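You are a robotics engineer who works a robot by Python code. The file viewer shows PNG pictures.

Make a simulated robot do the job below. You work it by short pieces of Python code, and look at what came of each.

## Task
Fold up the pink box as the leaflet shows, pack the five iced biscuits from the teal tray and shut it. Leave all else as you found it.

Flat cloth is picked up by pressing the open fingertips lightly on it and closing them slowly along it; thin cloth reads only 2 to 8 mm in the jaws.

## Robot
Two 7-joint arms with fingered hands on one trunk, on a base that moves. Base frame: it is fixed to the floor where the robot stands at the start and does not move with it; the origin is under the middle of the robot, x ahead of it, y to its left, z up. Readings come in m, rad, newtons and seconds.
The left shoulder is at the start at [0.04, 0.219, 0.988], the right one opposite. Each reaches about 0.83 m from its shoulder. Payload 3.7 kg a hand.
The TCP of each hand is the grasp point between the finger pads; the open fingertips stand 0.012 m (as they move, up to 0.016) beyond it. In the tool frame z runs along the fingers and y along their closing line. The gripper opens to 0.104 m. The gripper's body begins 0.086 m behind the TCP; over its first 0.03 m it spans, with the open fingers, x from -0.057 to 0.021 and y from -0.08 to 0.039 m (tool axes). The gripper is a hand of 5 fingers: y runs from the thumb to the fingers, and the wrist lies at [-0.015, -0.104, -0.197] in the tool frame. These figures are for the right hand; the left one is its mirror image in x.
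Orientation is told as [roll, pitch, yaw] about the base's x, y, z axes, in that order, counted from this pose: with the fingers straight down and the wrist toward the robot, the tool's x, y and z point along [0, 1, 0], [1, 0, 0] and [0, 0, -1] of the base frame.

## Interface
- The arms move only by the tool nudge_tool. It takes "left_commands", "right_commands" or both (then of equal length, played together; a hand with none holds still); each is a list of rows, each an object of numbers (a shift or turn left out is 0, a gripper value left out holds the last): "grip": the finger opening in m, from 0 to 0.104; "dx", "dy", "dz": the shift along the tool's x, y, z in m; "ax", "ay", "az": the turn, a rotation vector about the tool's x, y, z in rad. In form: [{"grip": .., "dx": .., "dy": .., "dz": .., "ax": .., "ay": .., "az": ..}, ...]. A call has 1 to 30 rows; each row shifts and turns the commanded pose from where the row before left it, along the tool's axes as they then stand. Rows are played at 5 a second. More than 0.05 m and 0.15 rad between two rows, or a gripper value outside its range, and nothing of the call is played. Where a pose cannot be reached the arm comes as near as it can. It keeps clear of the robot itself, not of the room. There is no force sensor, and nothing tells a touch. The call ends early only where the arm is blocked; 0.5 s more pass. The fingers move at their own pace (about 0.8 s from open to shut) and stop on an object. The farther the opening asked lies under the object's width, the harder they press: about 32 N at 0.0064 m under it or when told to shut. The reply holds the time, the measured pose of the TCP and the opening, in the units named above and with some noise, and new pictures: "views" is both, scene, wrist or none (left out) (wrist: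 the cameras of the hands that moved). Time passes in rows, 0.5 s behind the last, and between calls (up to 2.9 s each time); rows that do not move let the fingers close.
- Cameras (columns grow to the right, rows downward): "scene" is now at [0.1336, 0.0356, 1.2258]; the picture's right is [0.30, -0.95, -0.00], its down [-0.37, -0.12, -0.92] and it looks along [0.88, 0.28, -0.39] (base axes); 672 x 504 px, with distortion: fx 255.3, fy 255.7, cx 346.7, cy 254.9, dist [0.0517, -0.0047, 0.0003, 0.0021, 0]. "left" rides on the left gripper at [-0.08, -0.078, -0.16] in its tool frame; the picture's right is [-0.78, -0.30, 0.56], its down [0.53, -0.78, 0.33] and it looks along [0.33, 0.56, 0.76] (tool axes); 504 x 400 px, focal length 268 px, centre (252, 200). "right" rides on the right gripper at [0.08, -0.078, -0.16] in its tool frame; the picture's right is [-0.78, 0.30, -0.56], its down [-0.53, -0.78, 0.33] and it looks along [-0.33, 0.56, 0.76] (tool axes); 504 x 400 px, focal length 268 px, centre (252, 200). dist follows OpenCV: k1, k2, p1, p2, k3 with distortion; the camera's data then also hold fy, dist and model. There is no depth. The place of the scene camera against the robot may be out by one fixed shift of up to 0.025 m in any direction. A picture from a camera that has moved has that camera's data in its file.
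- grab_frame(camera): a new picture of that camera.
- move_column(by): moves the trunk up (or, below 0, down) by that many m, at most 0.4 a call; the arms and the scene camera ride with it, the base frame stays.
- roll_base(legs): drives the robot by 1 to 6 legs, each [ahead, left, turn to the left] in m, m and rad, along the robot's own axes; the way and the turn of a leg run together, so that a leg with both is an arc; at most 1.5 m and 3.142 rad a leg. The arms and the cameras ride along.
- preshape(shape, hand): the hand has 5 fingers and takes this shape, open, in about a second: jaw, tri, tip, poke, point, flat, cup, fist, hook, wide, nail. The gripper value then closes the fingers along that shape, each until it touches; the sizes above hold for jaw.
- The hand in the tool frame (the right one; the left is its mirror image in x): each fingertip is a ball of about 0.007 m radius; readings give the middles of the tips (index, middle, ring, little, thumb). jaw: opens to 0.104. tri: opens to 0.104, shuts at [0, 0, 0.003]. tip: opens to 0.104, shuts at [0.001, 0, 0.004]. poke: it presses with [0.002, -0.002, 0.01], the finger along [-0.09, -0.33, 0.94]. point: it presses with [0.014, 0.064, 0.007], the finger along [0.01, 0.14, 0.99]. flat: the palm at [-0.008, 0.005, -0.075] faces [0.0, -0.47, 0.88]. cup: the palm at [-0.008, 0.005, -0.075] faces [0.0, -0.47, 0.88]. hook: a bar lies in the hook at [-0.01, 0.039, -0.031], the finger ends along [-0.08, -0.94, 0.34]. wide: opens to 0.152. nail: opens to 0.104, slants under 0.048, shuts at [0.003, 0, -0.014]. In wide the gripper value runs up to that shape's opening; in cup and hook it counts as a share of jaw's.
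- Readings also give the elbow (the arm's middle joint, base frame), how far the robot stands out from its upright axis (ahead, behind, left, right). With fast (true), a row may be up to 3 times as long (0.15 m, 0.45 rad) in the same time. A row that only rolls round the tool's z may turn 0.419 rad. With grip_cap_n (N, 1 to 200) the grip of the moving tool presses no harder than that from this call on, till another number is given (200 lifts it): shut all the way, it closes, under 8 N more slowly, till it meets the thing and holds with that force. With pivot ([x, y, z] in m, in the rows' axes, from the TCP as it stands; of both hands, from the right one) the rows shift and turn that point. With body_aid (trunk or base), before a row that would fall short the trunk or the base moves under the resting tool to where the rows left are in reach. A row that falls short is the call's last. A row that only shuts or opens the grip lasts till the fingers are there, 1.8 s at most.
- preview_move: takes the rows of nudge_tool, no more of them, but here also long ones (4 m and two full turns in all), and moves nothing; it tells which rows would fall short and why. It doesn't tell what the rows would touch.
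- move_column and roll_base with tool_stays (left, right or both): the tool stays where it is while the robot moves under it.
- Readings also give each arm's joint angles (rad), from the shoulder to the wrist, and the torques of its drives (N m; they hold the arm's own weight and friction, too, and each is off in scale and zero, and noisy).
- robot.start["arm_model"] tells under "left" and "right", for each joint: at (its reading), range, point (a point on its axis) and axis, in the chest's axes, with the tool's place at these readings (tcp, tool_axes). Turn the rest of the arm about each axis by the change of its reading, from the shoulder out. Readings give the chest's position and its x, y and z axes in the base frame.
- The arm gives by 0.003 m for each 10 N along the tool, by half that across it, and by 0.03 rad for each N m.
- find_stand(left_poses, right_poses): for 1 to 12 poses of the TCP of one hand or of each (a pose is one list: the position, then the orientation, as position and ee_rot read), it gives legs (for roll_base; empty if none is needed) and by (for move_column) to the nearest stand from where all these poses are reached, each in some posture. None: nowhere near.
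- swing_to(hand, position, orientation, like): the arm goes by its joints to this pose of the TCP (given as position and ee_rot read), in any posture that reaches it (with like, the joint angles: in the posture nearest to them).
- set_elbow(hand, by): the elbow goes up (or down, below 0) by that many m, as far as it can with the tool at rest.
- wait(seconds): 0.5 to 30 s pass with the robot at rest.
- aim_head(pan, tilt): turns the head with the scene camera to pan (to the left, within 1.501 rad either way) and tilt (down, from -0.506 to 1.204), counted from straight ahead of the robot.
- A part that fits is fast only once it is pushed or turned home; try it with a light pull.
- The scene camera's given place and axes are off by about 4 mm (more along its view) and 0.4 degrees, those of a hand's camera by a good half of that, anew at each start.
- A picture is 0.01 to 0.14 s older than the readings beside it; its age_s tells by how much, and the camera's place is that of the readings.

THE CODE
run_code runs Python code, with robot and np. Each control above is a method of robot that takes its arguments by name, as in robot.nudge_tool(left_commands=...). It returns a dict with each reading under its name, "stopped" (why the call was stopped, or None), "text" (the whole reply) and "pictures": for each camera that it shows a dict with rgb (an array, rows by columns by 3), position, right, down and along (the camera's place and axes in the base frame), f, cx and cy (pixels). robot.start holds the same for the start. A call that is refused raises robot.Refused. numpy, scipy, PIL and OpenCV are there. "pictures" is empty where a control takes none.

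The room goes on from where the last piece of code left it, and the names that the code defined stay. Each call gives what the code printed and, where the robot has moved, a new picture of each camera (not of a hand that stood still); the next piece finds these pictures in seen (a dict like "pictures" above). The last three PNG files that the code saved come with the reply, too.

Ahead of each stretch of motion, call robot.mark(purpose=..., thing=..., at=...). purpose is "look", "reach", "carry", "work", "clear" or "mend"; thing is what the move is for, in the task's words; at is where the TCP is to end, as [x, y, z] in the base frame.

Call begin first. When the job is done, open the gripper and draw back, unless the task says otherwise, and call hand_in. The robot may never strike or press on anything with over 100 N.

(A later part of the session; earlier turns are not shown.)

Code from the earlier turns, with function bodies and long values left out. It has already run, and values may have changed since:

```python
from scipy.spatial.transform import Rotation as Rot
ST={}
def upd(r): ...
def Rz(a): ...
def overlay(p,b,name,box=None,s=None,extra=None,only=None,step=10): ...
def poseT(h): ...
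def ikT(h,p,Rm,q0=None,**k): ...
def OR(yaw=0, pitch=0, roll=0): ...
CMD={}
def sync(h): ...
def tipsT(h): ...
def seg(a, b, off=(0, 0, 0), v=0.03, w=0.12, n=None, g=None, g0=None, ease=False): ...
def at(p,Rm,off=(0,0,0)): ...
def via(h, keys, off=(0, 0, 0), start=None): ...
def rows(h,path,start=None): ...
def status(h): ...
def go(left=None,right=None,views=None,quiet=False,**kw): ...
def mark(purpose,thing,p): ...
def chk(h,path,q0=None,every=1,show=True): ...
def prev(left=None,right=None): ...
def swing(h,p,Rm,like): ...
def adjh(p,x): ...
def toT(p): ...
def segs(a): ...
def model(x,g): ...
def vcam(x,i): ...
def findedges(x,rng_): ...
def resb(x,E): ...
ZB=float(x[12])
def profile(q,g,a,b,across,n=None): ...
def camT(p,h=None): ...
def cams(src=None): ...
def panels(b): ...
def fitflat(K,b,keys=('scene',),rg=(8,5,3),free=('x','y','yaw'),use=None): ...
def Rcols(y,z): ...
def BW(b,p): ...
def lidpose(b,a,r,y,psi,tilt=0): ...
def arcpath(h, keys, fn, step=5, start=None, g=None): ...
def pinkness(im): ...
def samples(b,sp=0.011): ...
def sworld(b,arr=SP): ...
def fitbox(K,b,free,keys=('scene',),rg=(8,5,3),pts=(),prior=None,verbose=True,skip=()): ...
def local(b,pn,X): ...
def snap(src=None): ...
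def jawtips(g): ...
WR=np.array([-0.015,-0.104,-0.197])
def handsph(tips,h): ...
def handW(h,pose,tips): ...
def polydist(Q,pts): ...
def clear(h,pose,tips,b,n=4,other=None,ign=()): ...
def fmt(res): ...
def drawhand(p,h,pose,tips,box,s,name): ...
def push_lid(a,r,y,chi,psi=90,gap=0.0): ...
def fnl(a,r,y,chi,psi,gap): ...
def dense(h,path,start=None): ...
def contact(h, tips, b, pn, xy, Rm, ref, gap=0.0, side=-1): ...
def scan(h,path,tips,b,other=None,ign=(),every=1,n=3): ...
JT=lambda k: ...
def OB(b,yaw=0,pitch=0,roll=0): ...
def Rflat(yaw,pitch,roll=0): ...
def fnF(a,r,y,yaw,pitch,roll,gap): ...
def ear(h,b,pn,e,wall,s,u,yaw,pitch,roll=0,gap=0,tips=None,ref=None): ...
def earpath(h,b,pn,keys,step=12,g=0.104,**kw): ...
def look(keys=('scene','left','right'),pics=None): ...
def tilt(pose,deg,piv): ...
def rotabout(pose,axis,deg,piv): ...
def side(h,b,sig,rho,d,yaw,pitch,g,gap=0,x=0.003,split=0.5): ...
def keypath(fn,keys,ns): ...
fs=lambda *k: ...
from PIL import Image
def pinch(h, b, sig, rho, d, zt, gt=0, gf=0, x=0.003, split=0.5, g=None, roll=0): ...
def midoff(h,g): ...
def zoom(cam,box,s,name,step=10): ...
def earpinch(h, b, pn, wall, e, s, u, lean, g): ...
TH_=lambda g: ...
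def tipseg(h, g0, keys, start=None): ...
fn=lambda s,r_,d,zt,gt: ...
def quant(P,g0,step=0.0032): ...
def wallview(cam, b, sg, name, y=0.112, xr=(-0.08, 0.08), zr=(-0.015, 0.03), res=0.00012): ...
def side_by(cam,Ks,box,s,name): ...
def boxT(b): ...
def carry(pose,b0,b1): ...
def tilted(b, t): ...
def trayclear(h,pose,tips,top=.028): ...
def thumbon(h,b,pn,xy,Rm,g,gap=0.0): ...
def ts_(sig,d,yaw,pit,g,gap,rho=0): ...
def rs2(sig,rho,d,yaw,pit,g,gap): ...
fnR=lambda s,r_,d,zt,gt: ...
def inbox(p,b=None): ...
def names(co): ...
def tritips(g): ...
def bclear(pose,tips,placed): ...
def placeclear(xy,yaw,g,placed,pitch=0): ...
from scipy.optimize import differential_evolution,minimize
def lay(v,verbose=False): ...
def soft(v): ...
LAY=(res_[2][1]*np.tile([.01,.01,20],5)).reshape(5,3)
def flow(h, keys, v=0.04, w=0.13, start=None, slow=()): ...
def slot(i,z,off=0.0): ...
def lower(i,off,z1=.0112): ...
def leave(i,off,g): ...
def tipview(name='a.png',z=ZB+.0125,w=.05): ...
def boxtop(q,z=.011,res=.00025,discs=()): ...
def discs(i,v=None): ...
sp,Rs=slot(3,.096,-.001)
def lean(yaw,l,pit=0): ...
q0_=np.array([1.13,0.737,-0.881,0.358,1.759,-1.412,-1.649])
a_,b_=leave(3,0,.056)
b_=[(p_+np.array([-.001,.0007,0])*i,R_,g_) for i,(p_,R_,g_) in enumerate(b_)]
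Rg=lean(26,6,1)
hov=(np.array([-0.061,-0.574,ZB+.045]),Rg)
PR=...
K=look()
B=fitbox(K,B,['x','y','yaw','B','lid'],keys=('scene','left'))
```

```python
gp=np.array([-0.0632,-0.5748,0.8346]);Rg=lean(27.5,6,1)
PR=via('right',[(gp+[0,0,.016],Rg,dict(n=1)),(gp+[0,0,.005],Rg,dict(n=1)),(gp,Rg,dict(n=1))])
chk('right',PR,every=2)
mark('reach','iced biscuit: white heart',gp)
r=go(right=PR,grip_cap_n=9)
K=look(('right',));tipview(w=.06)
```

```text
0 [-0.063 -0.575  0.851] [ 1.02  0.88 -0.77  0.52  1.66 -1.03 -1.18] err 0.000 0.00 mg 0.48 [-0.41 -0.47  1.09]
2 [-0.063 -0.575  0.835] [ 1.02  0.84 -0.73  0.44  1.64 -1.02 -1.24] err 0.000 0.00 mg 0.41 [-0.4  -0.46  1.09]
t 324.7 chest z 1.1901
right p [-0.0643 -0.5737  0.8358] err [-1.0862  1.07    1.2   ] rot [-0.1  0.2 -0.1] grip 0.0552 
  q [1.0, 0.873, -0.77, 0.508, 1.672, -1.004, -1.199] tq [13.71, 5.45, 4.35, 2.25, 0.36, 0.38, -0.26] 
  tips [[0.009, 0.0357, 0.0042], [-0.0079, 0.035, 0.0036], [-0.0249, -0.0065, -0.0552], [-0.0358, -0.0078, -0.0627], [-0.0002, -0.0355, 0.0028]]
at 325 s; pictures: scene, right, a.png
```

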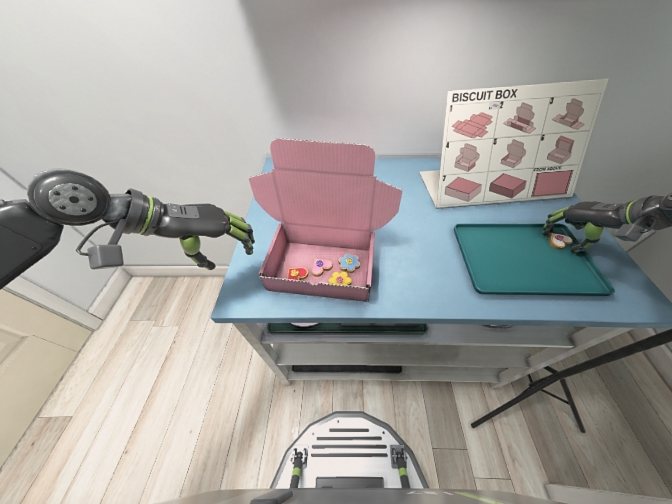

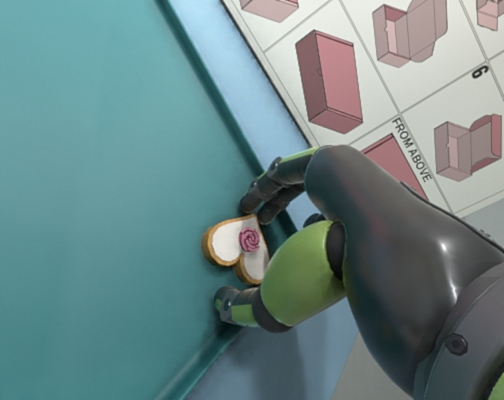

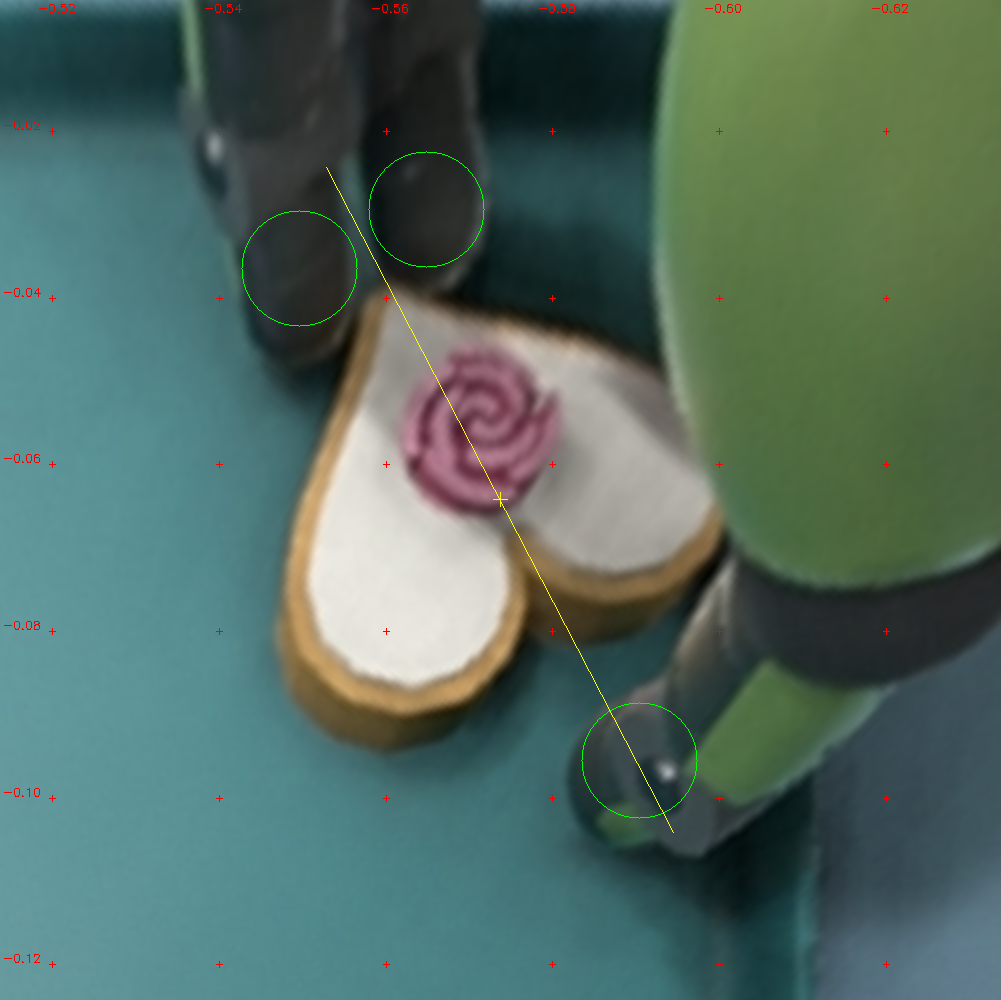

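```python
g1=gp+[.0014,.0008,-.0006]
r=go(right=[(g1,Rg,None),(g1,Rg,.018)],grip_cap_n=9);zg=poseT('right')[0][2]
mark('carry','iced biscuit: white heart',slot(4,.0112)[0])
r=go(right=[(g1+[0,0,.008],Rg,None),(g1+[0,0,.025],Rg,None),(g1+[-.007,.012,.05],Rg,None)])
K=look(('right','scene'))
zoom('right',(180,140,340,330),5,'a.png')
Q=np.concatenate([discs(0),discs(1)+[0,.001,0],discs(2)+[0,.002,0],discs(3),[[.021,.02,.003],[-.017,.077,.003]]]);s_=handsph(tritips(.046),'right')[0]
def lay5(v,verbose=False):
    x,y,a=v;c=s_[:,:3]@lean(a,6,1).T+[x,y,.012];r_=s_[:,3]
    def wall(dh,top):
        dz=c[:,2]-top;return (np.where(dz>0,np.hypot(np.maximum(dh,0),dz),dh)-r_).min()
    D=discs(4,v);lo=c[:,2]<.04
    m=np.array([wall(.112-c[:,1],.071),(.0756+c[:,2]*.08-c[:,0]-r_).min(),(np.hypot(np.maximum(np.linalg.norm(c[lo,None,:2]-Q[None,:,:2],axis=-1)-Q[:,2],0),np.maximum(c[lo,2:3]-.014,0))-r_[lo,None]).min(),(np.linalg.norm(D[:,None,:2]-Q[None,:,:2],axis=-1)-Q[:,2]-D[:,2:3]).min()])*1000
    return m if verbose else np.log(np.exp(-m).sum())
o_=minimize(lambda v:lay5(v*[.01,.01,20]),np.array([2.35,5.67,2.3]),method='Nelder-Mead');v5=o_.x*[.01,.01,20];print(v5,lay5(v5,True))
```

```text
t 325.6 chest z 1.1901
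right p [-0.0621 -0.5724  0.8363] err [-0.3069  1.5854  2.3   ] rot [-0.  -0.1 -0. ] grip 0.0386 
  q [1.011, 0.862, -0.771, 0.492, 1.669, -1.005, -1.206] tq [12.63, 5.92, 4.78, 2.56, 0.32, 0.31, -0.35] 
  tips [[0.0089, 0.026, 0.0043], [-0.0089, 0.0239, 0.0045], [-0.0249, -0.0065, -0.0552], [-0.0358, -0.0078, -0.0627], [-0.0007, -0.0294, 0.003]]
t 326.7 chest z 1.1884
right p [-0.0707 -0.5612  0.885 ] err [-1.8734  0.7681  1.    ] rot [-0.4  0.  -0.1] grip 0.0372 
  q [1.0, 1.012, -0.845, 0.799, 1.665, -1.016, -0.972] tq [14.66, 6.42, 7.6, 2.35, 0.63, 0.52, -0.33] 
  tips [[0.0089, 0.026, 0.0043], [-0.0089, 0.0239, 0.0045], [-0.025, -0.0061, -0.0634], [-0.0351, -0.0069, -0.0684], [0.0002, -0.0274, 0.0033]]
[ 0.0257  0.0594 47.8704] [6.0989 6.2811 5.2956 7.7798]
at 327 s; pictures: scene, right, a.png
```

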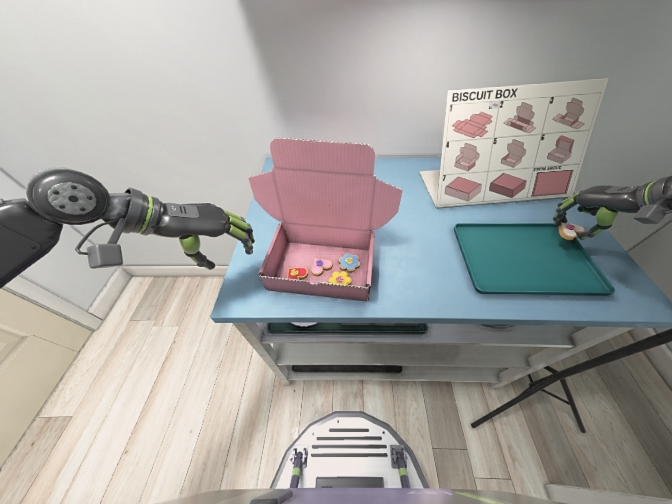

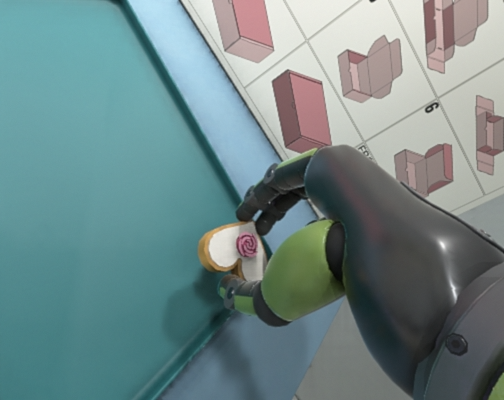

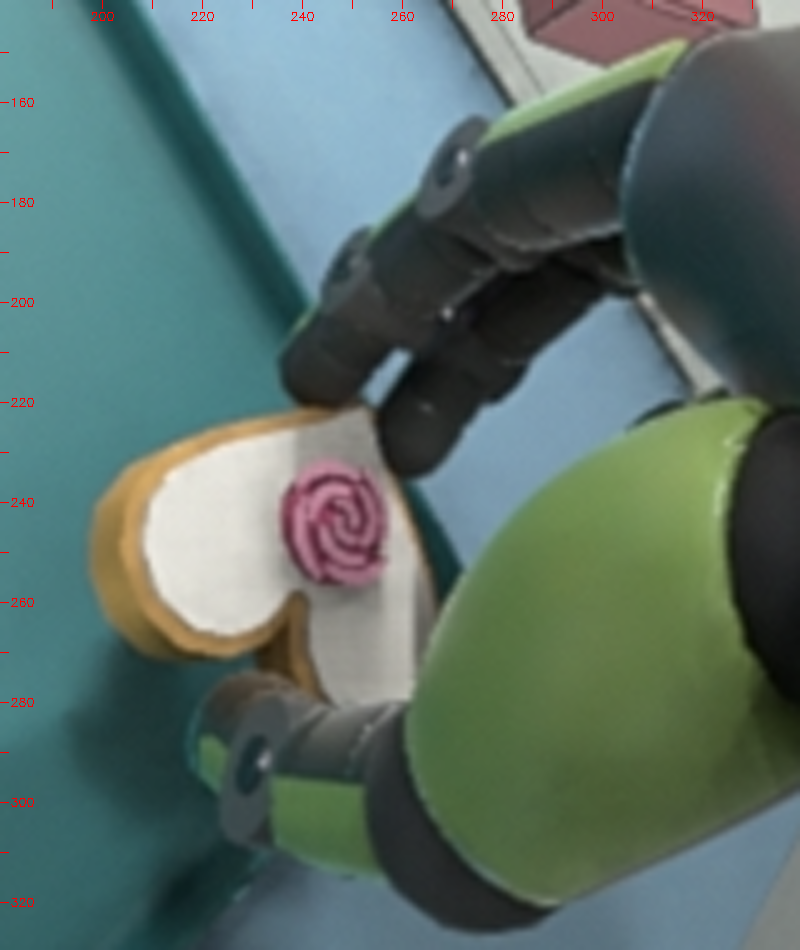

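```python
LAY[4]=[.0262,.058,48]
Rs=lean(48+B['yaw'],6,1);f5=lambda z:BW(B,(LAY[4][0],LAY[4][1],z))
sp=f5(.096)
PR=flow('right',[(np.array([-.105,-.47,.91]),lean(28,6,1)),(np.array([-.18,-.15,.932]),lean(36,6,1)),(np.array([-.168,.02,.932]),Rs),(sp+[-.014,-.03,.008],Rs),(sp,Rs)],v=.043)+[(f5(z),Rs,None) for z in(.06,.032,.018,.0122)]
scan('right',PR,tritips(.038),B,n=2,ign=[('.*','base|table')],other=handW('left',poseT('left'),jawtips(.06)))
chk('right',PR,every=4)
mark('carry','iced biscuit: white heart',PR[-1][0])
r=go(right=PR)
K=look();print(inbox(tipsT('right')))
zoom('right',(150,120,370,340),4,'a.png');zoom('left',(200,60,370,240),5,'b.png')
```

```text
0 cam/dR 351  palm/dR 362
1 f0/dR 324  cam/dR 324
2 f0/dR 285  palm/dR 287
3 f0/dR 245  palm/dR 249
4 f0/dR 206  palm/dR 212
5 f0/dR 169  f1/dR 175
6 f0/dR 133  f1/dR 137
7 f1/dR 100  f0/dR 100
8 f1/dR 67  f0/dR 75
9 f1/dR 46  f0/dR 63
10 tip0/sR 44  tip0/rR 44
11 tip0/rR 28  tip0/iR 29
12 tip4/rR 28  tip4/iR 29
13 tip4/iR 44  tip4/rR 44
14 f3/lid 51  f1/lid 51
15 f3/lid 29  f1/lid 29
16 f3/lid 16  f1/lid 16
17 f3/lid 12  f1/lid 12
18 f0/iL 8  f0/rL 9
19 f0/iL 8  f3/lid 9
20 f0/iL 8  f3/B 8
0 [-0.085 -0.525  0.897] [ 0.92  1.11 -0.85  1.08  1.63 -0.96 -0.77] err 0.000 0.00 mg 1.04 [-0.47 -0.51  1.11]
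4 [-0.137 -0.371  0.921] [ 0.85  1.24 -0.92  1.77  1.31 -0.9  -0.1 ] err 0.000 0.00 mg 0.74 [-0.5  -0.53  1.12]
8 [-0.176 -0.209  0.931] [ 0.92  1.   -1.    2.1   0.94 -1.15  0.38] err 0.000 0.00 mg 0.41 [-0.45 -0.49  1.08]
12 [-0.175 -0.042  0.932] [ 1.07  0.52 -1.2   1.99  0.74 -1.35  0.61] err 0.000 0.00 mg 0.53 [-0.35 -0.38  1.06]
16 [-0.118  0.107  0.919] [ 1.21  0.06 -1.33  1.42  0.73 -1.21  0.59] err 0.000 0.00 mg 0.46 [-0.3  -0.23  1.08]
20 [-0.118  0.107  0.835] [ 1.08  0.04 -1.42  1.31  0.62 -1.04  0.6 ] err 0.000 0.00 mg 0.44 [-0.32 -0.23  1.04]
t 331.3 chest z 1.1878
right p [-0.1169  0.1094  0.8357] err [1.1674 2.7564 0.8834] rot [ 0.1  0.1 -0.1] grip 0.0363 
  q [1.012, 0.026, -1.309, 1.319, 0.555, -1.098, 0.534] tq [15.1, -2.11, 7.05, 3.95, -0.44, 0.46, -0.35] 
  tips [[0.0086, 0.0262, 0.0035], [-0.0089, 0.0239, 0.0045], [-0.0261, -0.0038, -0.0652], [-0.0365, -0.005, -0.0708], [-0.0008, -0.0279, 0.0026]]
[[0.0385 0.0859 0.0092]
 [0.05   0.0724 0.0099]
 [0.038  0.0443 0.0805]
 [0.0444 0.0368 0.0872]
 [0.0092 0.0395 0.0101]]
at 331 s; pictures: scene, right, a.png, b.png
```

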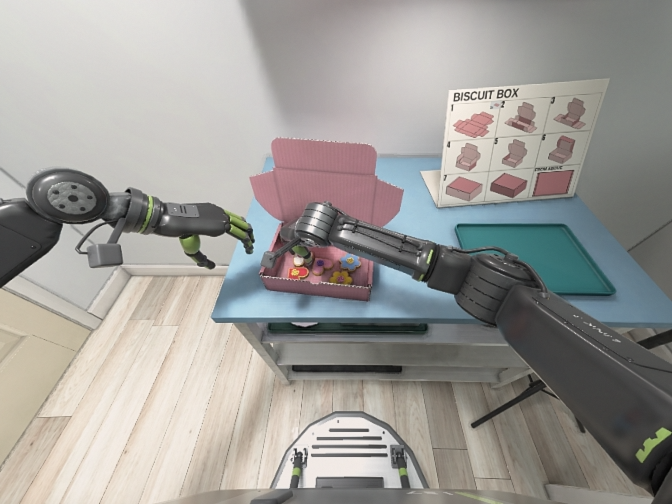

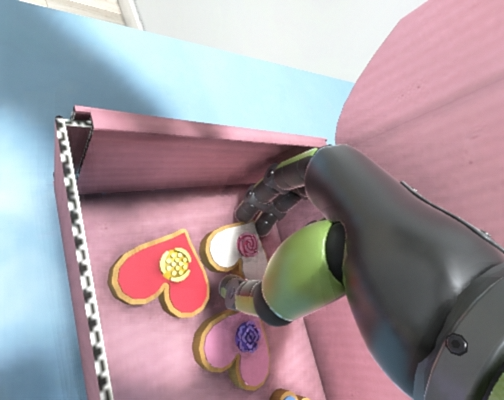

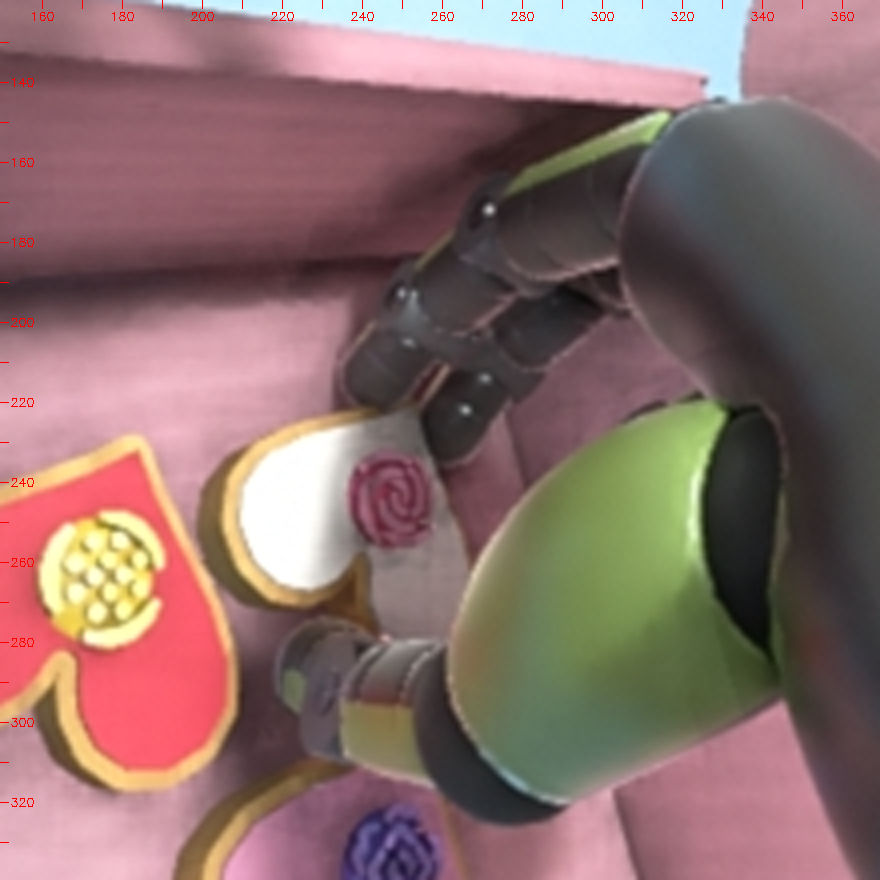

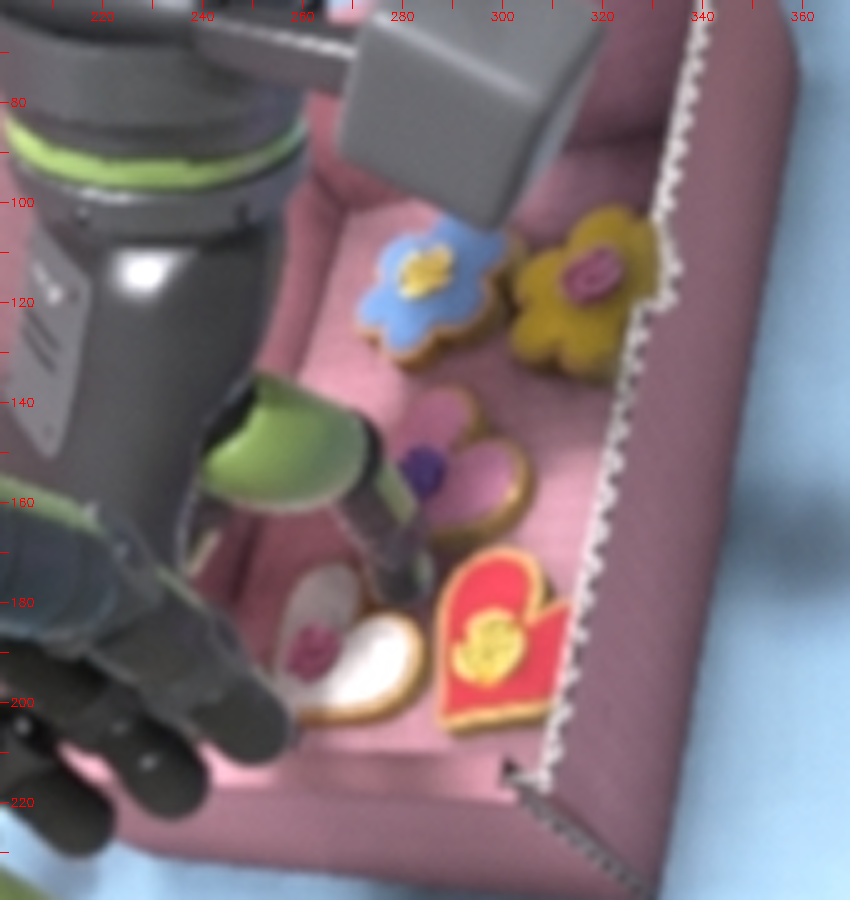

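```python
B=fitbox(K,B,['x','y','yaw','B','lid'],keys=('scene','left'))
panels(B);print(panels.FR['dR'][1].round(4).tolist(),panels.FR['tuck'][1].round(4).tolist(),panels.FR['lid'][1].round(4).tolist());print(panels.FR['lid'][0].round(3))
def LF(b):
    panels(b);Mx=panels.FR['lid'][0];return (Mx@[.1442,0,0,1])[:3],Mx[:3,:3]
def shake(h,b,s,w,hh,ref,turn=0,roll=0):
    # hand from the lid's side: fingers behind, thumb in front; tool point ref at (s along the lid, w outside the flap's crease, hh in front)
    sg=1 if h=='left' else -1;o,A=LF(b);S,Y,N=A.T
    Rm=np.c_[-sg*S,-N,-sg*Y];Rm=Rm@Rot.from_euler('x',-turn,degrees=True).as_matrix()@Rz(sg*roll)
    return at(o+S*s+Y*sg*(.109+w)+N*hh,Rm,np.array(ref)*[-sg,1,1])
def inlid(p,b=None):
    o,A=LF(b or B);return (np.array(p)-o)@A
for h,ps in(('right',shake('right',B,.11,.085,-.015,jawtips(.06)[4])),('right',shake('right',B,.11,0,.042,jawtips(.06)[4])),('right',shake('right',B,.11,-.04,.01,jawtips(.005)[4])),('left',shake('left',B,.11,.012,0,(0,0,.004),0,13)),('left',shake('left',B,.11,.085,-.015,jawtips(.06)[4]))):
    print(h,ps[0].round(3),(ps[0]+ps[1]@(WR*[1 if h=='right' else -1,1,1])).round(3),np.degrees(np.linalg.norm(Rot.from_matrix(CMD[h][1].T@ps[1]).as_rotvec())).round())
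    print(inlid(ps[0]+(jawtips(0)*[1 if h=='right' else -1,1,1])@ps[1].T).round(4).tolist())
    chk(h,dense(h,[(CMD[h][0]+[0,0,.1],CMD[h][1],None),(*ps,None)]),every=5)
```

```text
fit {'x': (-0.1509, 0.0002), 'y': (0.0528, 0.0002), 'yaw': (-7.1, 0.1), 'B': (84.1, 0.7), 'lid': (1.1, 1.1)} {'scene': 154, 'left': 110} 0.48
[[0.146, -0.109], [0.15, -0.123], [0.163, -0.139], [0.185, -0.156], [0.208, -0.1693], [0.267, -0.1693], [0.286, -0.109]] [[0.294, -0.105], [0.294, 0.105], [0.342, 0.105], [0.353, 0.1], [0.357, 0.09], [0.357, -0.09], [0.353, -0.1], [0.342, -0.105]] [[0.1442, -0.109], [0.1442, 0.109], [0.294, 0.109], [0.294, -0.109]]
[[ 0.083  0.124 -0.989 -0.08 ]
 [-0.01   0.992  0.124  0.044]
 [ 0.996  0.     0.084  0.746]
 [ 0.     0.     0.     1.   ]]
right [-0.031 -0.16   0.995] [-0.159 -0.343  0.989] 106.0
[[0.116, -0.1924, -0.06], [0.099, -0.1924, -0.06], [0.083, -0.1964, -0.061], [0.068, -0.2084, -0.063], [0.11, -0.1934, -0.045]]
0 [-0.118  0.107  0.868] [ 1.07  0.04 -1.29  1.37  0.6  -1.16  0.54] err 0.000 0.00 mg 0.44 [-0.32 -0.23  1.04]
5 [-0.098  0.045  0.949] [ 1.07  0.32 -1.09  1.58  0.88 -1.05  0.64] err 0.000 0.00 mg 0.73 [-0.33 -0.32  1.05]
10 [-0.064 -0.058  0.972] [ 0.79  0.58 -0.77  1.54  1.39 -0.69  0.55] err 0.000 0.00 mg 0.97 [-0.4  -0.4   1.01]
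15 [-0.031 -0.16   0.995] [ 0.51  0.52 -0.33  1.39  1.87 -0.65  0.43] err 0.000 0.00 mg 0.92 [-0.45 -0.39  0.95]
right [-0.077 -0.069  1.   ] [-0.205 -0.251  0.994] 106.0
[[0.116, -0.1074, -0.003], [0.099, -0.1074, -0.003], [0.083, -0.1114, -0.004], [0.068, -0.1234, -0.006], [0.11, -0.1084, 0.012]]
0 [-0.118  0.107  0.868] [ 1.07  0.04 -1.29  1.37  0.6  -1.16  0.54] err 0.000 0.00 mg 0.44 [-0.32 -0.23  1.04]
5 [-0.109  0.066  0.95 ] [ 1.07  0.28 -1.11  1.59  0.84 -1.07  0.7 ] err 0.000 0.00 mg 0.68 [-0.32 -0.3   1.05]
10 [-0.093 -0.001  0.975] [ 0.77  0.52 -0.83  1.67  1.12 -0.69  0.83] err 0.000 0.00 mg 0.84 [-0.39 -0.38  1.  ]
15 [-0.077 -0.069  1.   ] [ 0.47  0.56 -0.58  1.67  1.52 -0.35  0.85] err 0.000 0.00 mg 0.85 [-0.46 -0.39  0.95]
right [-0.067 -0.03   1.   ] [-0.196 -0.213  0.993] 106.0
[[0.116, -0.068, -0.0075], [0.099, -0.068, -0.0075], [0.083, -0.072, -0.0085], [0.068, -0.084, -0.0105], [0.11, -0.069, 0.0075]]
0 [-0.118  0.107  0.868] [ 1.07  0.04 -1.29  1.37  0.6  -1.16  0.54] err 0.000 0.00 mg 0.44 [-0.32 -0.23  1.04]
5 [-0.106  0.075  0.95 ] [ 1.08  0.25 -1.11  1.56  0.83 -1.07  0.7 ] err 0.000 0.00 mg 0.66 [-0.32 -0.3   1.05]
10 [-0.087  0.022  0.975] [ 0.79  0.45 -0.84  1.63  1.06 -0.69  0.86] err 0.000 0.00 mg 0.85 [-0.38 -0.36  0.99]
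15 [-0.067 -0.03   1.   ] [ 0.52  0.46 -0.62  1.63  1.33 -0.34  0.99] err 0.000 0.00 mg 0.86 [-0.44 -0.36  0.94]
left [-0.044  0.165  1.   ] [-0.119  0.373  0.97 ] 96.0
[[0.1174, 0.121, -0.0055], [0.1009, 0.121, -0.0093], [0.0855, 0.125, -0.0139], [0.0713, 0.137, -0.0192], [0.1082, 0.122, 0.0078]]
0 [-0.205  0.225  0.983] [ 0.7   1.12 -0.55  1.95  1.66 -1.2  -0.49] err 0.000 0.00 mg 0.56 [-0.49  0.49  1.09]
5 [-0.165  0.21   1.037] [ 0.84  1.   -0.54  1.66  1.9  -1.27 -0.36] err 0.000 0.00 mg 0.74 [-0.45  0.47  1.08]
10 [-0.097  0.185  1.016] [ 0.7   0.68 -0.32  1.25  2.02 -1.25 -0.23] err 0.000 0.00 mg 0.76 [-0.42  0.4   1.01]
14 [-0.044  0.165  1.   ] [ 0.64  0.38 -0.06  1.01  1.97 -1.2  -0.05] err 0.000 0.00 mg 0.79 [-0.41  0.32  0.96]
left [0.018 0.23  0.995] [-0.062  0.438  0.989] 102.0
[[0.116, 0.1924, -0.06], [0.099, 0.1924, -0.06], [0.083, 0.1964, -0.061], [0.068, 0.2084, -0.063], [0.11, 0.1934, -0.045]]
0 [-0.205  0.225  0.983] [ 0.7   1.12 -0.55  1.95  1.66 -1.2  -0.49] err 0.000 0.00 mg 0.56 [-0.49  0.49  1.09]
5 [-0.154  0.226  1.037] [ 0.9   0.99 -0.58  1.59  1.88 -1.32 -0.36] err 0.000 0.00 mg 0.68 [-0.44  0.46  1.09]
10 [-0.068  0.228  1.016] [ 0.92  0.69 -0.46  0.97  1.99 -1.38 -0.24] err 0.000 0.00 mg 0.62 [-0.39  0.4   1.05]
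15 [0.018 0.23  0.995] [ 1.07  0.42 -0.18  0.28  1.92 -1.4  -0.12] err 0.009 0.00 mg 0.25 [-0.33  0.33  1.07]
at 331 s; pictures: none, as the robot has not moved
```

```python
def mid(a,b,t): return (a[0]+(b[0]-a[0])*t,a[1]@Rot.from_rotvec(Rot.from_matrix(a[1].T@b[1]).as_rotvec()*t).as_matrix())
a_,b_=leave(4,0,.046)
b_=[(p_+np.array([-.0015,-.0015,0])*i,R_,g_) for i,(p_,R_,g_) in enumerate(b_)]
SR=shake('right',B,.10,.085,-.04,(0,0,.003),turn=4)
Rm=lambda t:mid(b_[-1],SR,t)[1]
PRr=b_+flow('right',[(np.array([-.165,.04,.94]),Rm(.1)),(np.array([-.175,-.08,.965]),Rm(.45)),(np.array([-.125,-.165,.985]),Rm(.85)),(np.array([-.08,-.172,.99]),SR[1]),SR],start=b_[-1],v=.042,w=.135)
del Rm
BL=shake('left',B,.10,.012,0,(0,0,.003),turn=4,roll=12);SLp=shake('left',B,.10,.085,0,(0,0,.003),turn=4,roll=12)
c0=CMD['left']
PLl=flow('left',[(np.array([-.155,.262,.975]),mid(c0,BL,.45)[1]),(np.array([-.075,.268,.99]),mid(c0,BL,.9)[1]),(SLp[0],SLp[1]),BL],v=.03,w=.125)
PLl=[(c0[0],c0[1],None)]*(len(PRr)-1-len(PLl))+PLl
print(len(PRr),len(PLl))
for i,(k,kl) in enumerate(zip(PRr[1:],PLl)):print(i,fmt(clear('right',k,tritips(.046),B,2,handW('left',kl,jawtips(.06)),ign=[('.*','base')])),'|',fmt(clear('left',kl,jawtips(.06),B,2)))
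chk('right',PRr,every=3);chk('left',PLl,every=3)
```

```text
19 18
0 f1/lid 13  f0/iL 13 | tip0/rL 51  tip0/sL 52
1 f1/lid 17  f3/lid 18 | tip0/rL 61  tip0/sL 61
2 f1/lid 39  f3/lid 41 | tip0/rL 70  tip0/sL 71
3 f1/lid 51  f3/lid 53 | tip0/rL 80  tip0/sL 80
4 f1/lid 49  f3/lid 53 | f2/dL 83  tip3/dL 85
5 f1/lid 46  f3/dR 51 | f1/dL 80  f2/dL 80
6 f1/lid 43  f1/dR 48 | f1/dL 74  f2/dL 77
7 f1/dR 40  f1/lid 40 | f1/dL 70  tip2/dL 71
8 f1/dR 36  f1/lid 46 | tip2/dL 65  f1/dL 66
9 f1/dR 32  f2/dR 48 | tip2/dL 59  tip1/dL 60
10 f1/dR 28  f0/dR 41 | tip1/dL 53  tip2/dL 54
11 f1/dR 33  f0/dR 39 | tip1/dL 47  tip0/dL 47
12 tip0/dR 33  tip1/dR 34 | tip0/dL 43  tip1/dL 43
13 tip0/dR 30  tip1/dR 33 | tip0/dL 41  tip1/dL 43
14 tip0/dR 31  tip1/dR 34 | tip0/dL 37  tip1/dL 40
15 tip0/dR 35  tip1/dR 37 | tip4/dL 30  tip0/dL 31
16 tip4/dR 40  tip1/dR 48 | tip4/dL 27  thumb/dL 29
17 tip4/dR 16  thumb/dR 25 | f0/dL 19  palm/dL 22
0 [-0.118  0.107  0.847] [ 1.03  0.04 -1.31  1.34  0.58 -1.11  0.54] err 0.000 0.00 mg 0.44 [-0.32 -0.23  1.03]
3 [-0.148  0.071  0.928] [ 1.12  0.21 -1.25  1.68  0.7  -1.28  0.67] err 0.000 0.00 mg 0.61 [-0.31 -0.28  1.06]
6 [-0.171 -0.012  0.952] [ 0.97  0.58 -1.08  1.98  0.83 -1.1   0.81] err 0.000 0.00 mg 0.53 [-0.37 -0.39  1.04]
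9 [-0.175 -0.078  0.965] [ 0.76  0.86 -0.9   2.04  1.05 -0.77  0.85] err 0.000 0.00 mg 0.47 [-0.44 -0.47  1.04]
12 [-0.159 -0.132  0.976] [ 0.59  1.03 -0.8   1.96  1.47 -0.43  0.71] err 0.000 0.00 mg 0.56 [-0.49 -0.5   1.05]
15 [-0.124 -0.166  0.985] [ 0.38  0.92 -0.56  1.8   1.91 -0.37  0.46] err 0.000 0.00 mg 0.71 [-0.51 -0.48  1.01]
18 [-0.045 -0.159  0.986] [ 0.45  0.61 -0.42  1.51  1.88 -0.46  0.48] err 0.000 0.00 mg 0.98 [-0.47 -0.41  0.96]
0 [-0.205  0.225  0.95 ] [ 0.62  1.12 -0.56  1.94  1.63 -1.13 -0.54] err 0.000 0.00 mg 0.58 [-0.5   0.48  1.08]
3 [-0.185  0.248  0.963] [ 0.57  1.07 -0.45  1.68  1.91 -1.18 -0.59] err 0.000 0.00 mg 0.82 [-0.5   0.48  1.06]
6 [-0.159  0.261  0.974] [ 0.55  0.94 -0.32  1.42  2.04 -1.29 -0.52] err 0.000 0.00 mg 0.71 [-0.48  0.46  1.03]
9 [-0.128  0.266  0.983] [ 0.56  0.77 -0.18  1.2   2.05 -1.37 -0.38] err 0.000 0.00 mg 0.64 [-0.46  0.42  1.  ]
12 [-0.087  0.268  0.99 ] [ 0.61  0.61 -0.03  0.99  2.02 -1.39 -0.22] err 0.000 0.00 mg 0.62 [-0.43  0.38  0.99]
15 [-0.036  0.225  0.99 ] [ 0.67  0.42  0.06  0.88  1.91 -1.29 -0.09] err 0.000 0.00 mg 0.72 [-0.4   0.33  0.97]
17 [-0.045  0.165  0.99 ] [ 0.56  0.32  0.07  1.1   1.82 -1.18  0.01] err 0.000 0.00 mg 0.72 [-0.42  0.3   0.94]
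at 331 s; pictures: none, as the robot has not moved
```

```python
PLl=flow('left',[(np.array([-.15,.243,.975]),mid(c0,BL,.45)[1]),(np.array([-.078,.247,.988]),mid(c0,BL,.88)[1]),(SLp[0]+[-.002,-.012,0],SLp[1]),BL],v=.022,w=.115)
PLl=[(c0[0],c0[1],None)]*(len(PRr)-1-len(PLl))+PLl
print(len(PLl),min(clear('left',kl,jawtips(.06),B,1)[0] for kl in PLl))
mark('clear','iced biscuit: white heart',b_[-1][0])
r=go(right=a_+b_[:1],quiet=True);print(ST['right_grip_width'],ST['right_fingertips'])
mark('reach','pink box: side flaps of the lid',SR[0])
r=go(right=PRr[1:],left=PLl)
r=upd(robot.preshape(shape='jaw',hand='right'));status('right')
K=look()
B=fitbox(K,B,['x','y','yaw','B','lid'],keys=('scene','left','right'))
print(inlid(tipsT('left')).round(4));print(inlid(tipsT('right')).round(4))
overlay(K['scene'],B,'a.png');overlay(K['left'],B,'b.png',only=['lid','tuck','dL','dR']);overlay(K['right'],B,'c.png',only=['lid','tuck','dL','dR'])
```

```text
18 (np.float64(0.018963241193296156), np.str_('f0'), 'dL')
0.0465 [[0.0093, 0.0301, 0.004], [-0.0085, 0.0302, 0.0036], [-0.0251, -0.0073, -0.056], [-0.0374, -0.0072, -0.0632], [0.0002, -0.0316, 0.0029]]
t 338.0 chest z 1.1869
left p [-0.0476  0.1667  0.9877] err [-2.8837  2.1797 -2.0213] rot [-0.  -0.1  0. ] grip 0.0612 
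  q [0.597, 0.586, -0.398, 1.122, 2.349, -0.934, -0.152] tq [13.12, 6.69, 4.13, 3.49, 0.92, -0.33, 0.27] 
  tips [[-0.0068, 0.0376, 0.0037], [0.0113, 0.0371, 0.004], [0.0269, 0.0375, 0.0], [0.0423, 0.0404, -0.0124], [0.0001, -0.0381, 0.0033]]
right p [-0.045  -0.159   0.9875] err [-0.0438 -0.1137  1.1405] rot [-0.1 -0.   0.1] grip 0.0466 
  q [0.449, 0.616, -0.435, 1.522, 1.873, -0.454, 0.501] tq [13.33, 4.82, 6.76, 4.98, 0.37, 0.64, -0.35] 
  tips [[0.0093, 0.0301, 0.004], [-0.0085, 0.0302, 0.0036], [-0.0251, -0.0073, -0.056], [-0.0361, -0.0082, -0.0617], [0.0002, -0.0316, 0.0029]]
right p [-0.0447 -0.1588  0.987 ] err [0.2223 0.1295 0.6405] rot [-0.1 -0.1  0.1] grip 0.0969 
  q [0.449, 0.616, -0.435, 1.522, 1.871, -0.452, 0.501] tq [13.05, 4.24, 7.26, 5.33, 0.38, 0.66, -0.39] 
  tips [[0.0061, 0.0574, 0.0032], [-0.0106, 0.0593, 0.0041], [-0.0277, 0.0497, 0.0019], [-0.0427, 0.0451, -0.0134], [-0.0002, -0.0588, 0.0019]]
fit {'x': (-0.151, 0.0002), 'y': (0.0521, 0.0002), 'yaw': (-7.1, 0.1), 'B': (83.4, 0.4), 'lid': (2.0, 0.5)} {'scene': 171, 'left': 67, 'right': 85} 0.49
[[ 0.1121  0.1252 -0.0322]
 [ 0.0942  0.1252 -0.0354]
 [ 0.0791  0.1294 -0.0387]
 [ 0.0646  0.1422 -0.0438]
 [ 0.0897  0.1206  0.0404]]
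[[ 0.1064 -0.1969 -0.097 ]
 [ 0.0897 -0.1962 -0.099 ]
 [ 0.0727 -0.1977 -0.0892]
 [ 0.0577 -0.2127 -0.0835]
 [ 0.1004 -0.1902  0.019 ]]
at 339 s; pictures: scene, right, left, a.png, b.png, c.png
```

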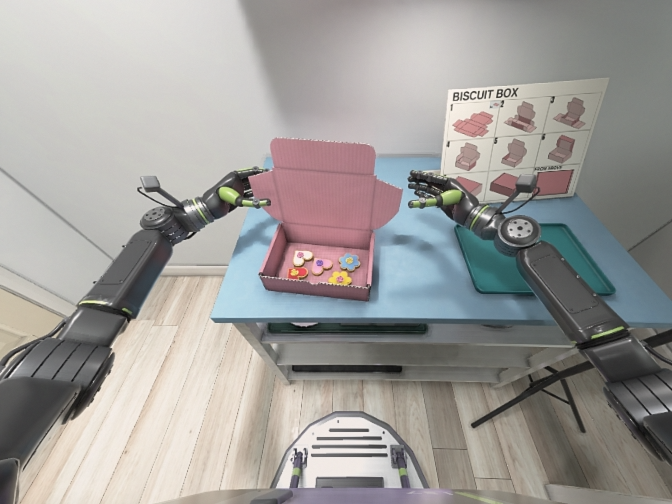

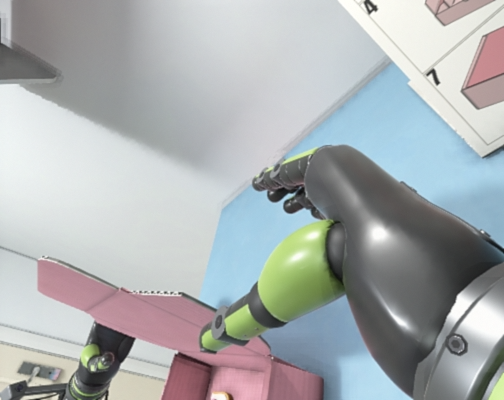

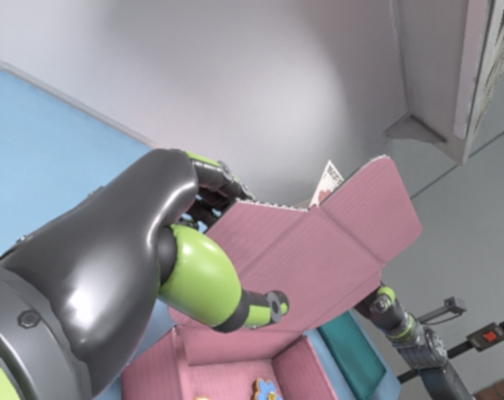

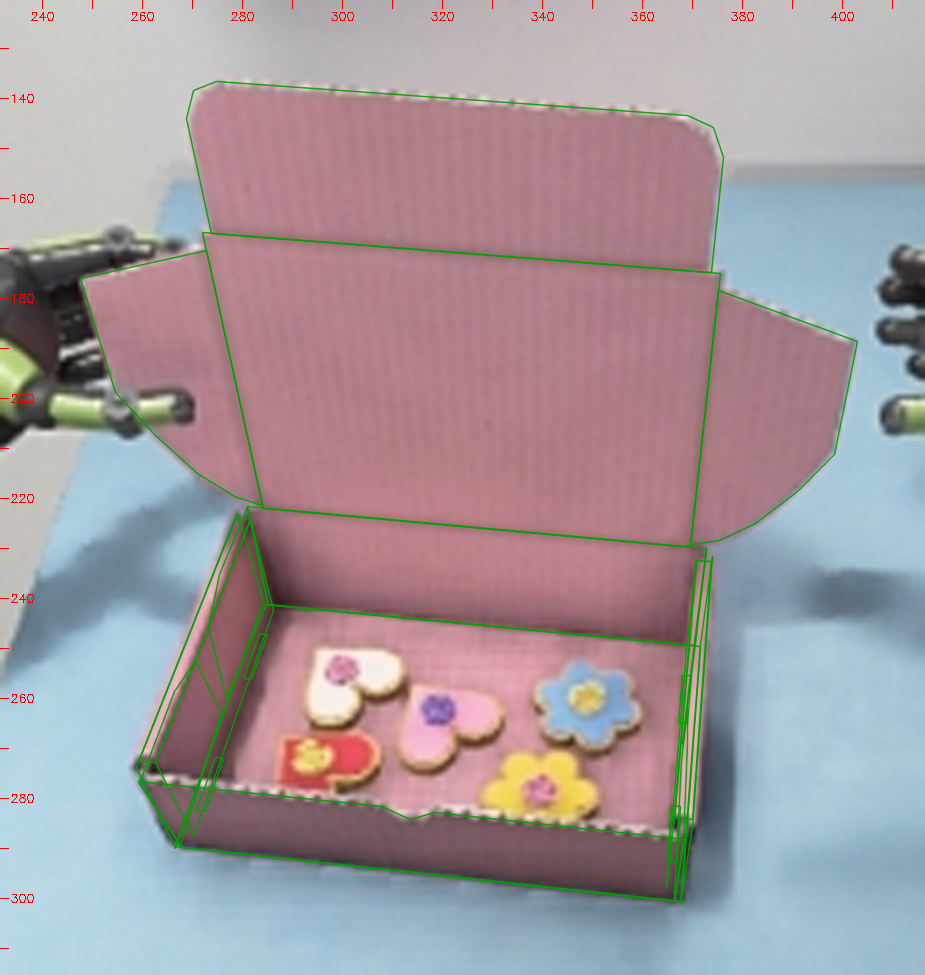

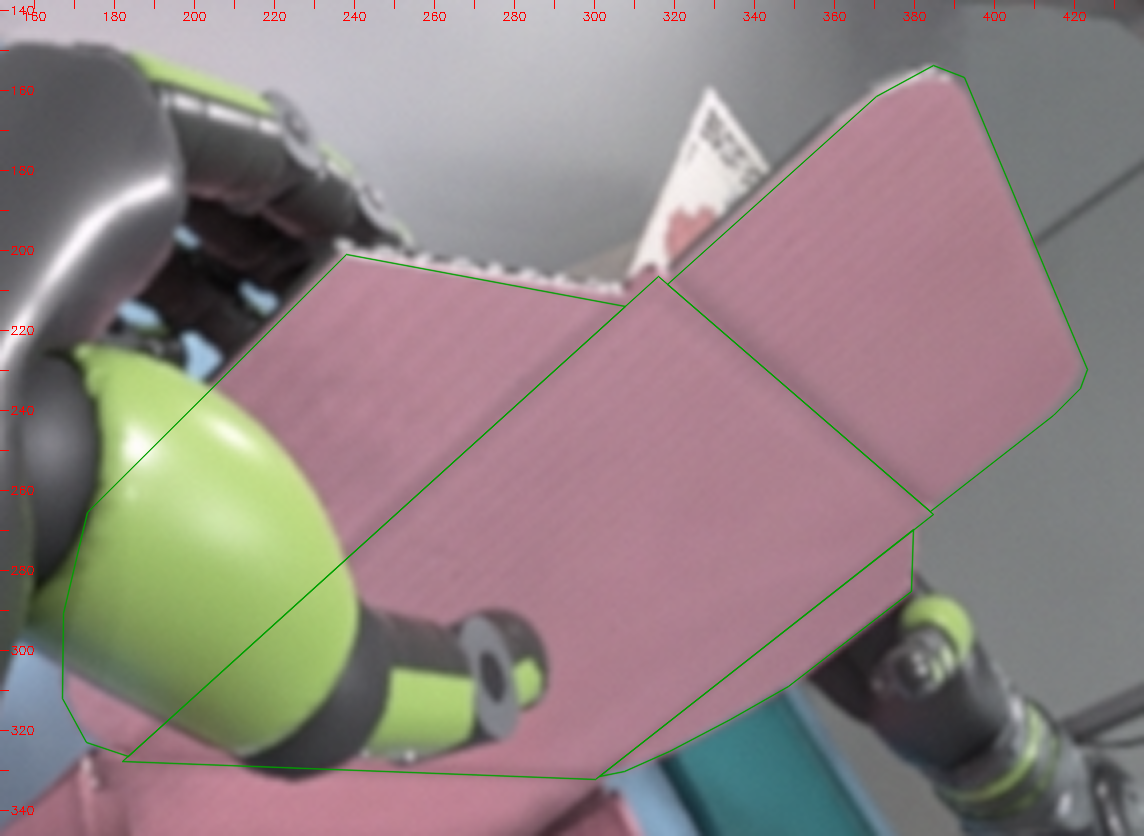

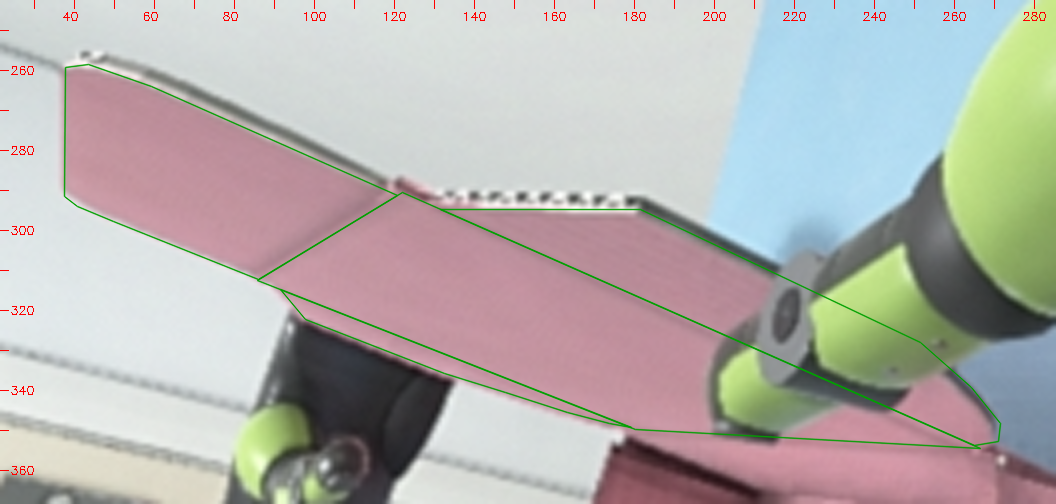

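```python
def sweep(h,b,phi,g,r_=.043,gap=0,turn=4,roll=0,s=.10):
    n='d'+h[0].upper();bb=dict(b,**{n:phi});tp=jawtips(g);panels(bb);Mx,pts=panels.FR[n];sp_,lab=handsph(tp,h);sp_=sp_[np.isin(lab,['thumb','tip4'])]
    th=phi-45
    for it in range(30):
        ps=shake(h,bb,s,r_*np.cos(np.radians(th)),r_*np.sin(np.radians(th)),tp[4],turn,roll)
        e=(polydist((ps[0]+sp_[:,:3]@ps[1].T-Mx[:3,3])@Mx[:3,:3],pts)-sp_[:,3]-.0015).min()-gap
        th+=np.degrees(e/r_)*.7
        if abs(e)<1e-4:break
    return (ps[0],ps[1],g),bb,th
for ph,g_ in[(0,.05),(20,.05),(45,.05),(70,.05),(95,.05),(120,.04),(145,.024),(165,.01)]:
    ps,bb,th=sweep('right',B,ph,g_);print(ph,round(th),inlid(ps[0]+jawtips(g_)@ps[1].T)[[0,4]].round(3).tolist(),fmt(clear('right',ps,jawtips(g_),bb,4)))
S0=sweep('right',B,0,.05,gap=.004)[0]
S1=shake('right',B,.10,.08,inlid(S0[0]+S0[1]@jawtips(.05)[4])[2],jawtips(.05)[4],4)
PR=[(*mid(CMD['right'],S1,.5),.05),(*S1,None),(*S1,None),(*mid(S1,S0,.5),None),(*S0[:2],None)]
scan('right',PR,jawtips(.05),B,n=2)
o_,A_=LF(B);pl,Rl=CMD['left'];pl2=pl+A_[:,2]*(-.001-inlid(poseT('left')[0])[2])
PL=[(pl2,Rl,.03),(pl2,Rl,.012),(pl2,Rl,0.0),(pl2,Rl,None),(pl2,Rl,None)]
mark('reach','pink box: side flaps of the lid',S0[0])
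r=go(left=PL,right=PR,grip_cap_n=10)
K=look()
B=fitbox(K,B,['x','y','yaw','B','lid','dL','dR'],keys=('scene','left','right'))
print(inlid(tipsT('left')).round(4));print(inlid(tipsT('right')).round(4))
overlay(K['scene'],B,'a.png');overlay(K['left'],B,'b.png',only=['lid','tuck','dL','dR']);overlay(K['right'],B,'c.png',only=['lid','tuck','dL','dR'])
```

```text
0 -26 [[0.106, -0.151, -0.084], [0.1, -0.148, -0.019]] thumb/dR 2  tip4/dR 10  tip4/lid 34  thumb/lid 43
20 6 [[0.106, -0.155, -0.061], [0.1, -0.152, 0.004]] thumb/dR 2  tip4/dR 2  tip4/lid 35  thumb/lid 46
45 31 [[0.106, -0.149, -0.043], [0.1, -0.146, 0.022]] tip4/dR 2  thumb/dR 6  tip4/lid 35  thumb/lid 46
70 56 [[0.106, -0.137, -0.029], [0.1, -0.133, 0.036]] tip4/dR 2  thumb/dR 10  tip1/dR 32  tip1/lid 32
95 81 [[0.106, -0.119, -0.022], [0.1, -0.116, 0.042]] tip4/dR 2  thumb/dR 12  tip1/lid 16  tip0/lid 16
120 106 [[0.106, -0.1, -0.014], [0.1, -0.097, 0.041]] tip4/dR 2  tip0/lid 5  tip1/lid 5  tip2/lid 6
145 131 [[0.106, -0.083, -0.006], [0.1, -0.081, 0.033]] tip0/lid -2  tip1/lid -2  tip3/lid -1  tip2/lid -1
165 151 [[0.106, -0.072, -0.004], [0.1, -0.071, 0.021]] tip0/lid -4  tip1/lid -4  tip2/lid -4  tip3/lid -3
0 tip4/dR 17  thumb/dR 25
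1 tip4/dR 23  thumb/dR 28
2 tip4/dR 23  thumb/dR 28
3 thumb/dR 13  tip4/dR 15
4 thumb/dR 6  tip4/dR 15
t 342.5 chest z 1.1872
left p [-0.0424  0.1652  0.9893] err [-2.0543  1.2342 -0.0707] rot [-0.  -0.1  0. ] grip 0.0 
  q [0.618, 0.588, -0.428, 1.103, 2.374, -0.929, -0.168] tq [13.96, 6.51, 4.62, 4.23, 1.02, -0.19, 0.4] 
  tips [[-0.0074, 0.0057, 0.0045], [0.0116, 0.003, 0.005], [0.0283, 0.0011, 0.0015], [0.0422, 0.0021, -0.0116], [-0.0008, -0.0089, 0.0021]]
right p [-0.022  -0.1142  0.9857] err [-0.4119  0.223   0.5882] rot [-0.   0.2  0.1] grip 0.0493 
  q [0.55, 0.534, -0.548, 1.447, 1.798, -0.384, 0.552] tq [14.34, 3.62, 7.16, 5.44, 0.35, 0.6, -0.39] 
  tips [[0.0059, 0.0319, 0.004], [-0.0107, 0.0325, 0.004], [-0.0272, 0.0332, 0.001], [-0.042, 0.0335, -0.0117], [-0.0002, -0.0332, 0.0036]]
fit {'x': (-0.1508, 0.0002), 'y': (0.0525, 0.0002), 'yaw': (-7.2, 0.1), 'B': (83.6, 0.5), 'lid': (3.0, 0.6), 'dL': (1.0, 0.9), 'dR': (1.5, 0.4)} {'scene': 175, 'left': 73, 'right': 74} 0.59
[[ 0.108   0.1213 -0.0079]
 [ 0.0888  0.1209 -0.0088]
 [ 0.0721  0.1245 -0.0098]
 [ 0.0586  0.1378 -0.0124]
 [ 0.0988  0.1227  0.0053]]
[[ 0.1045 -0.1472 -0.0912]
 [ 0.0879 -0.1473 -0.0914]
 [ 0.0714 -0.1503 -0.0915]
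 [ 0.0567 -0.163  -0.0906]
 [ 0.1    -0.1433 -0.0261]]
at 342 s; pictures: scene, right, left, a.png, b.png, c.png
```

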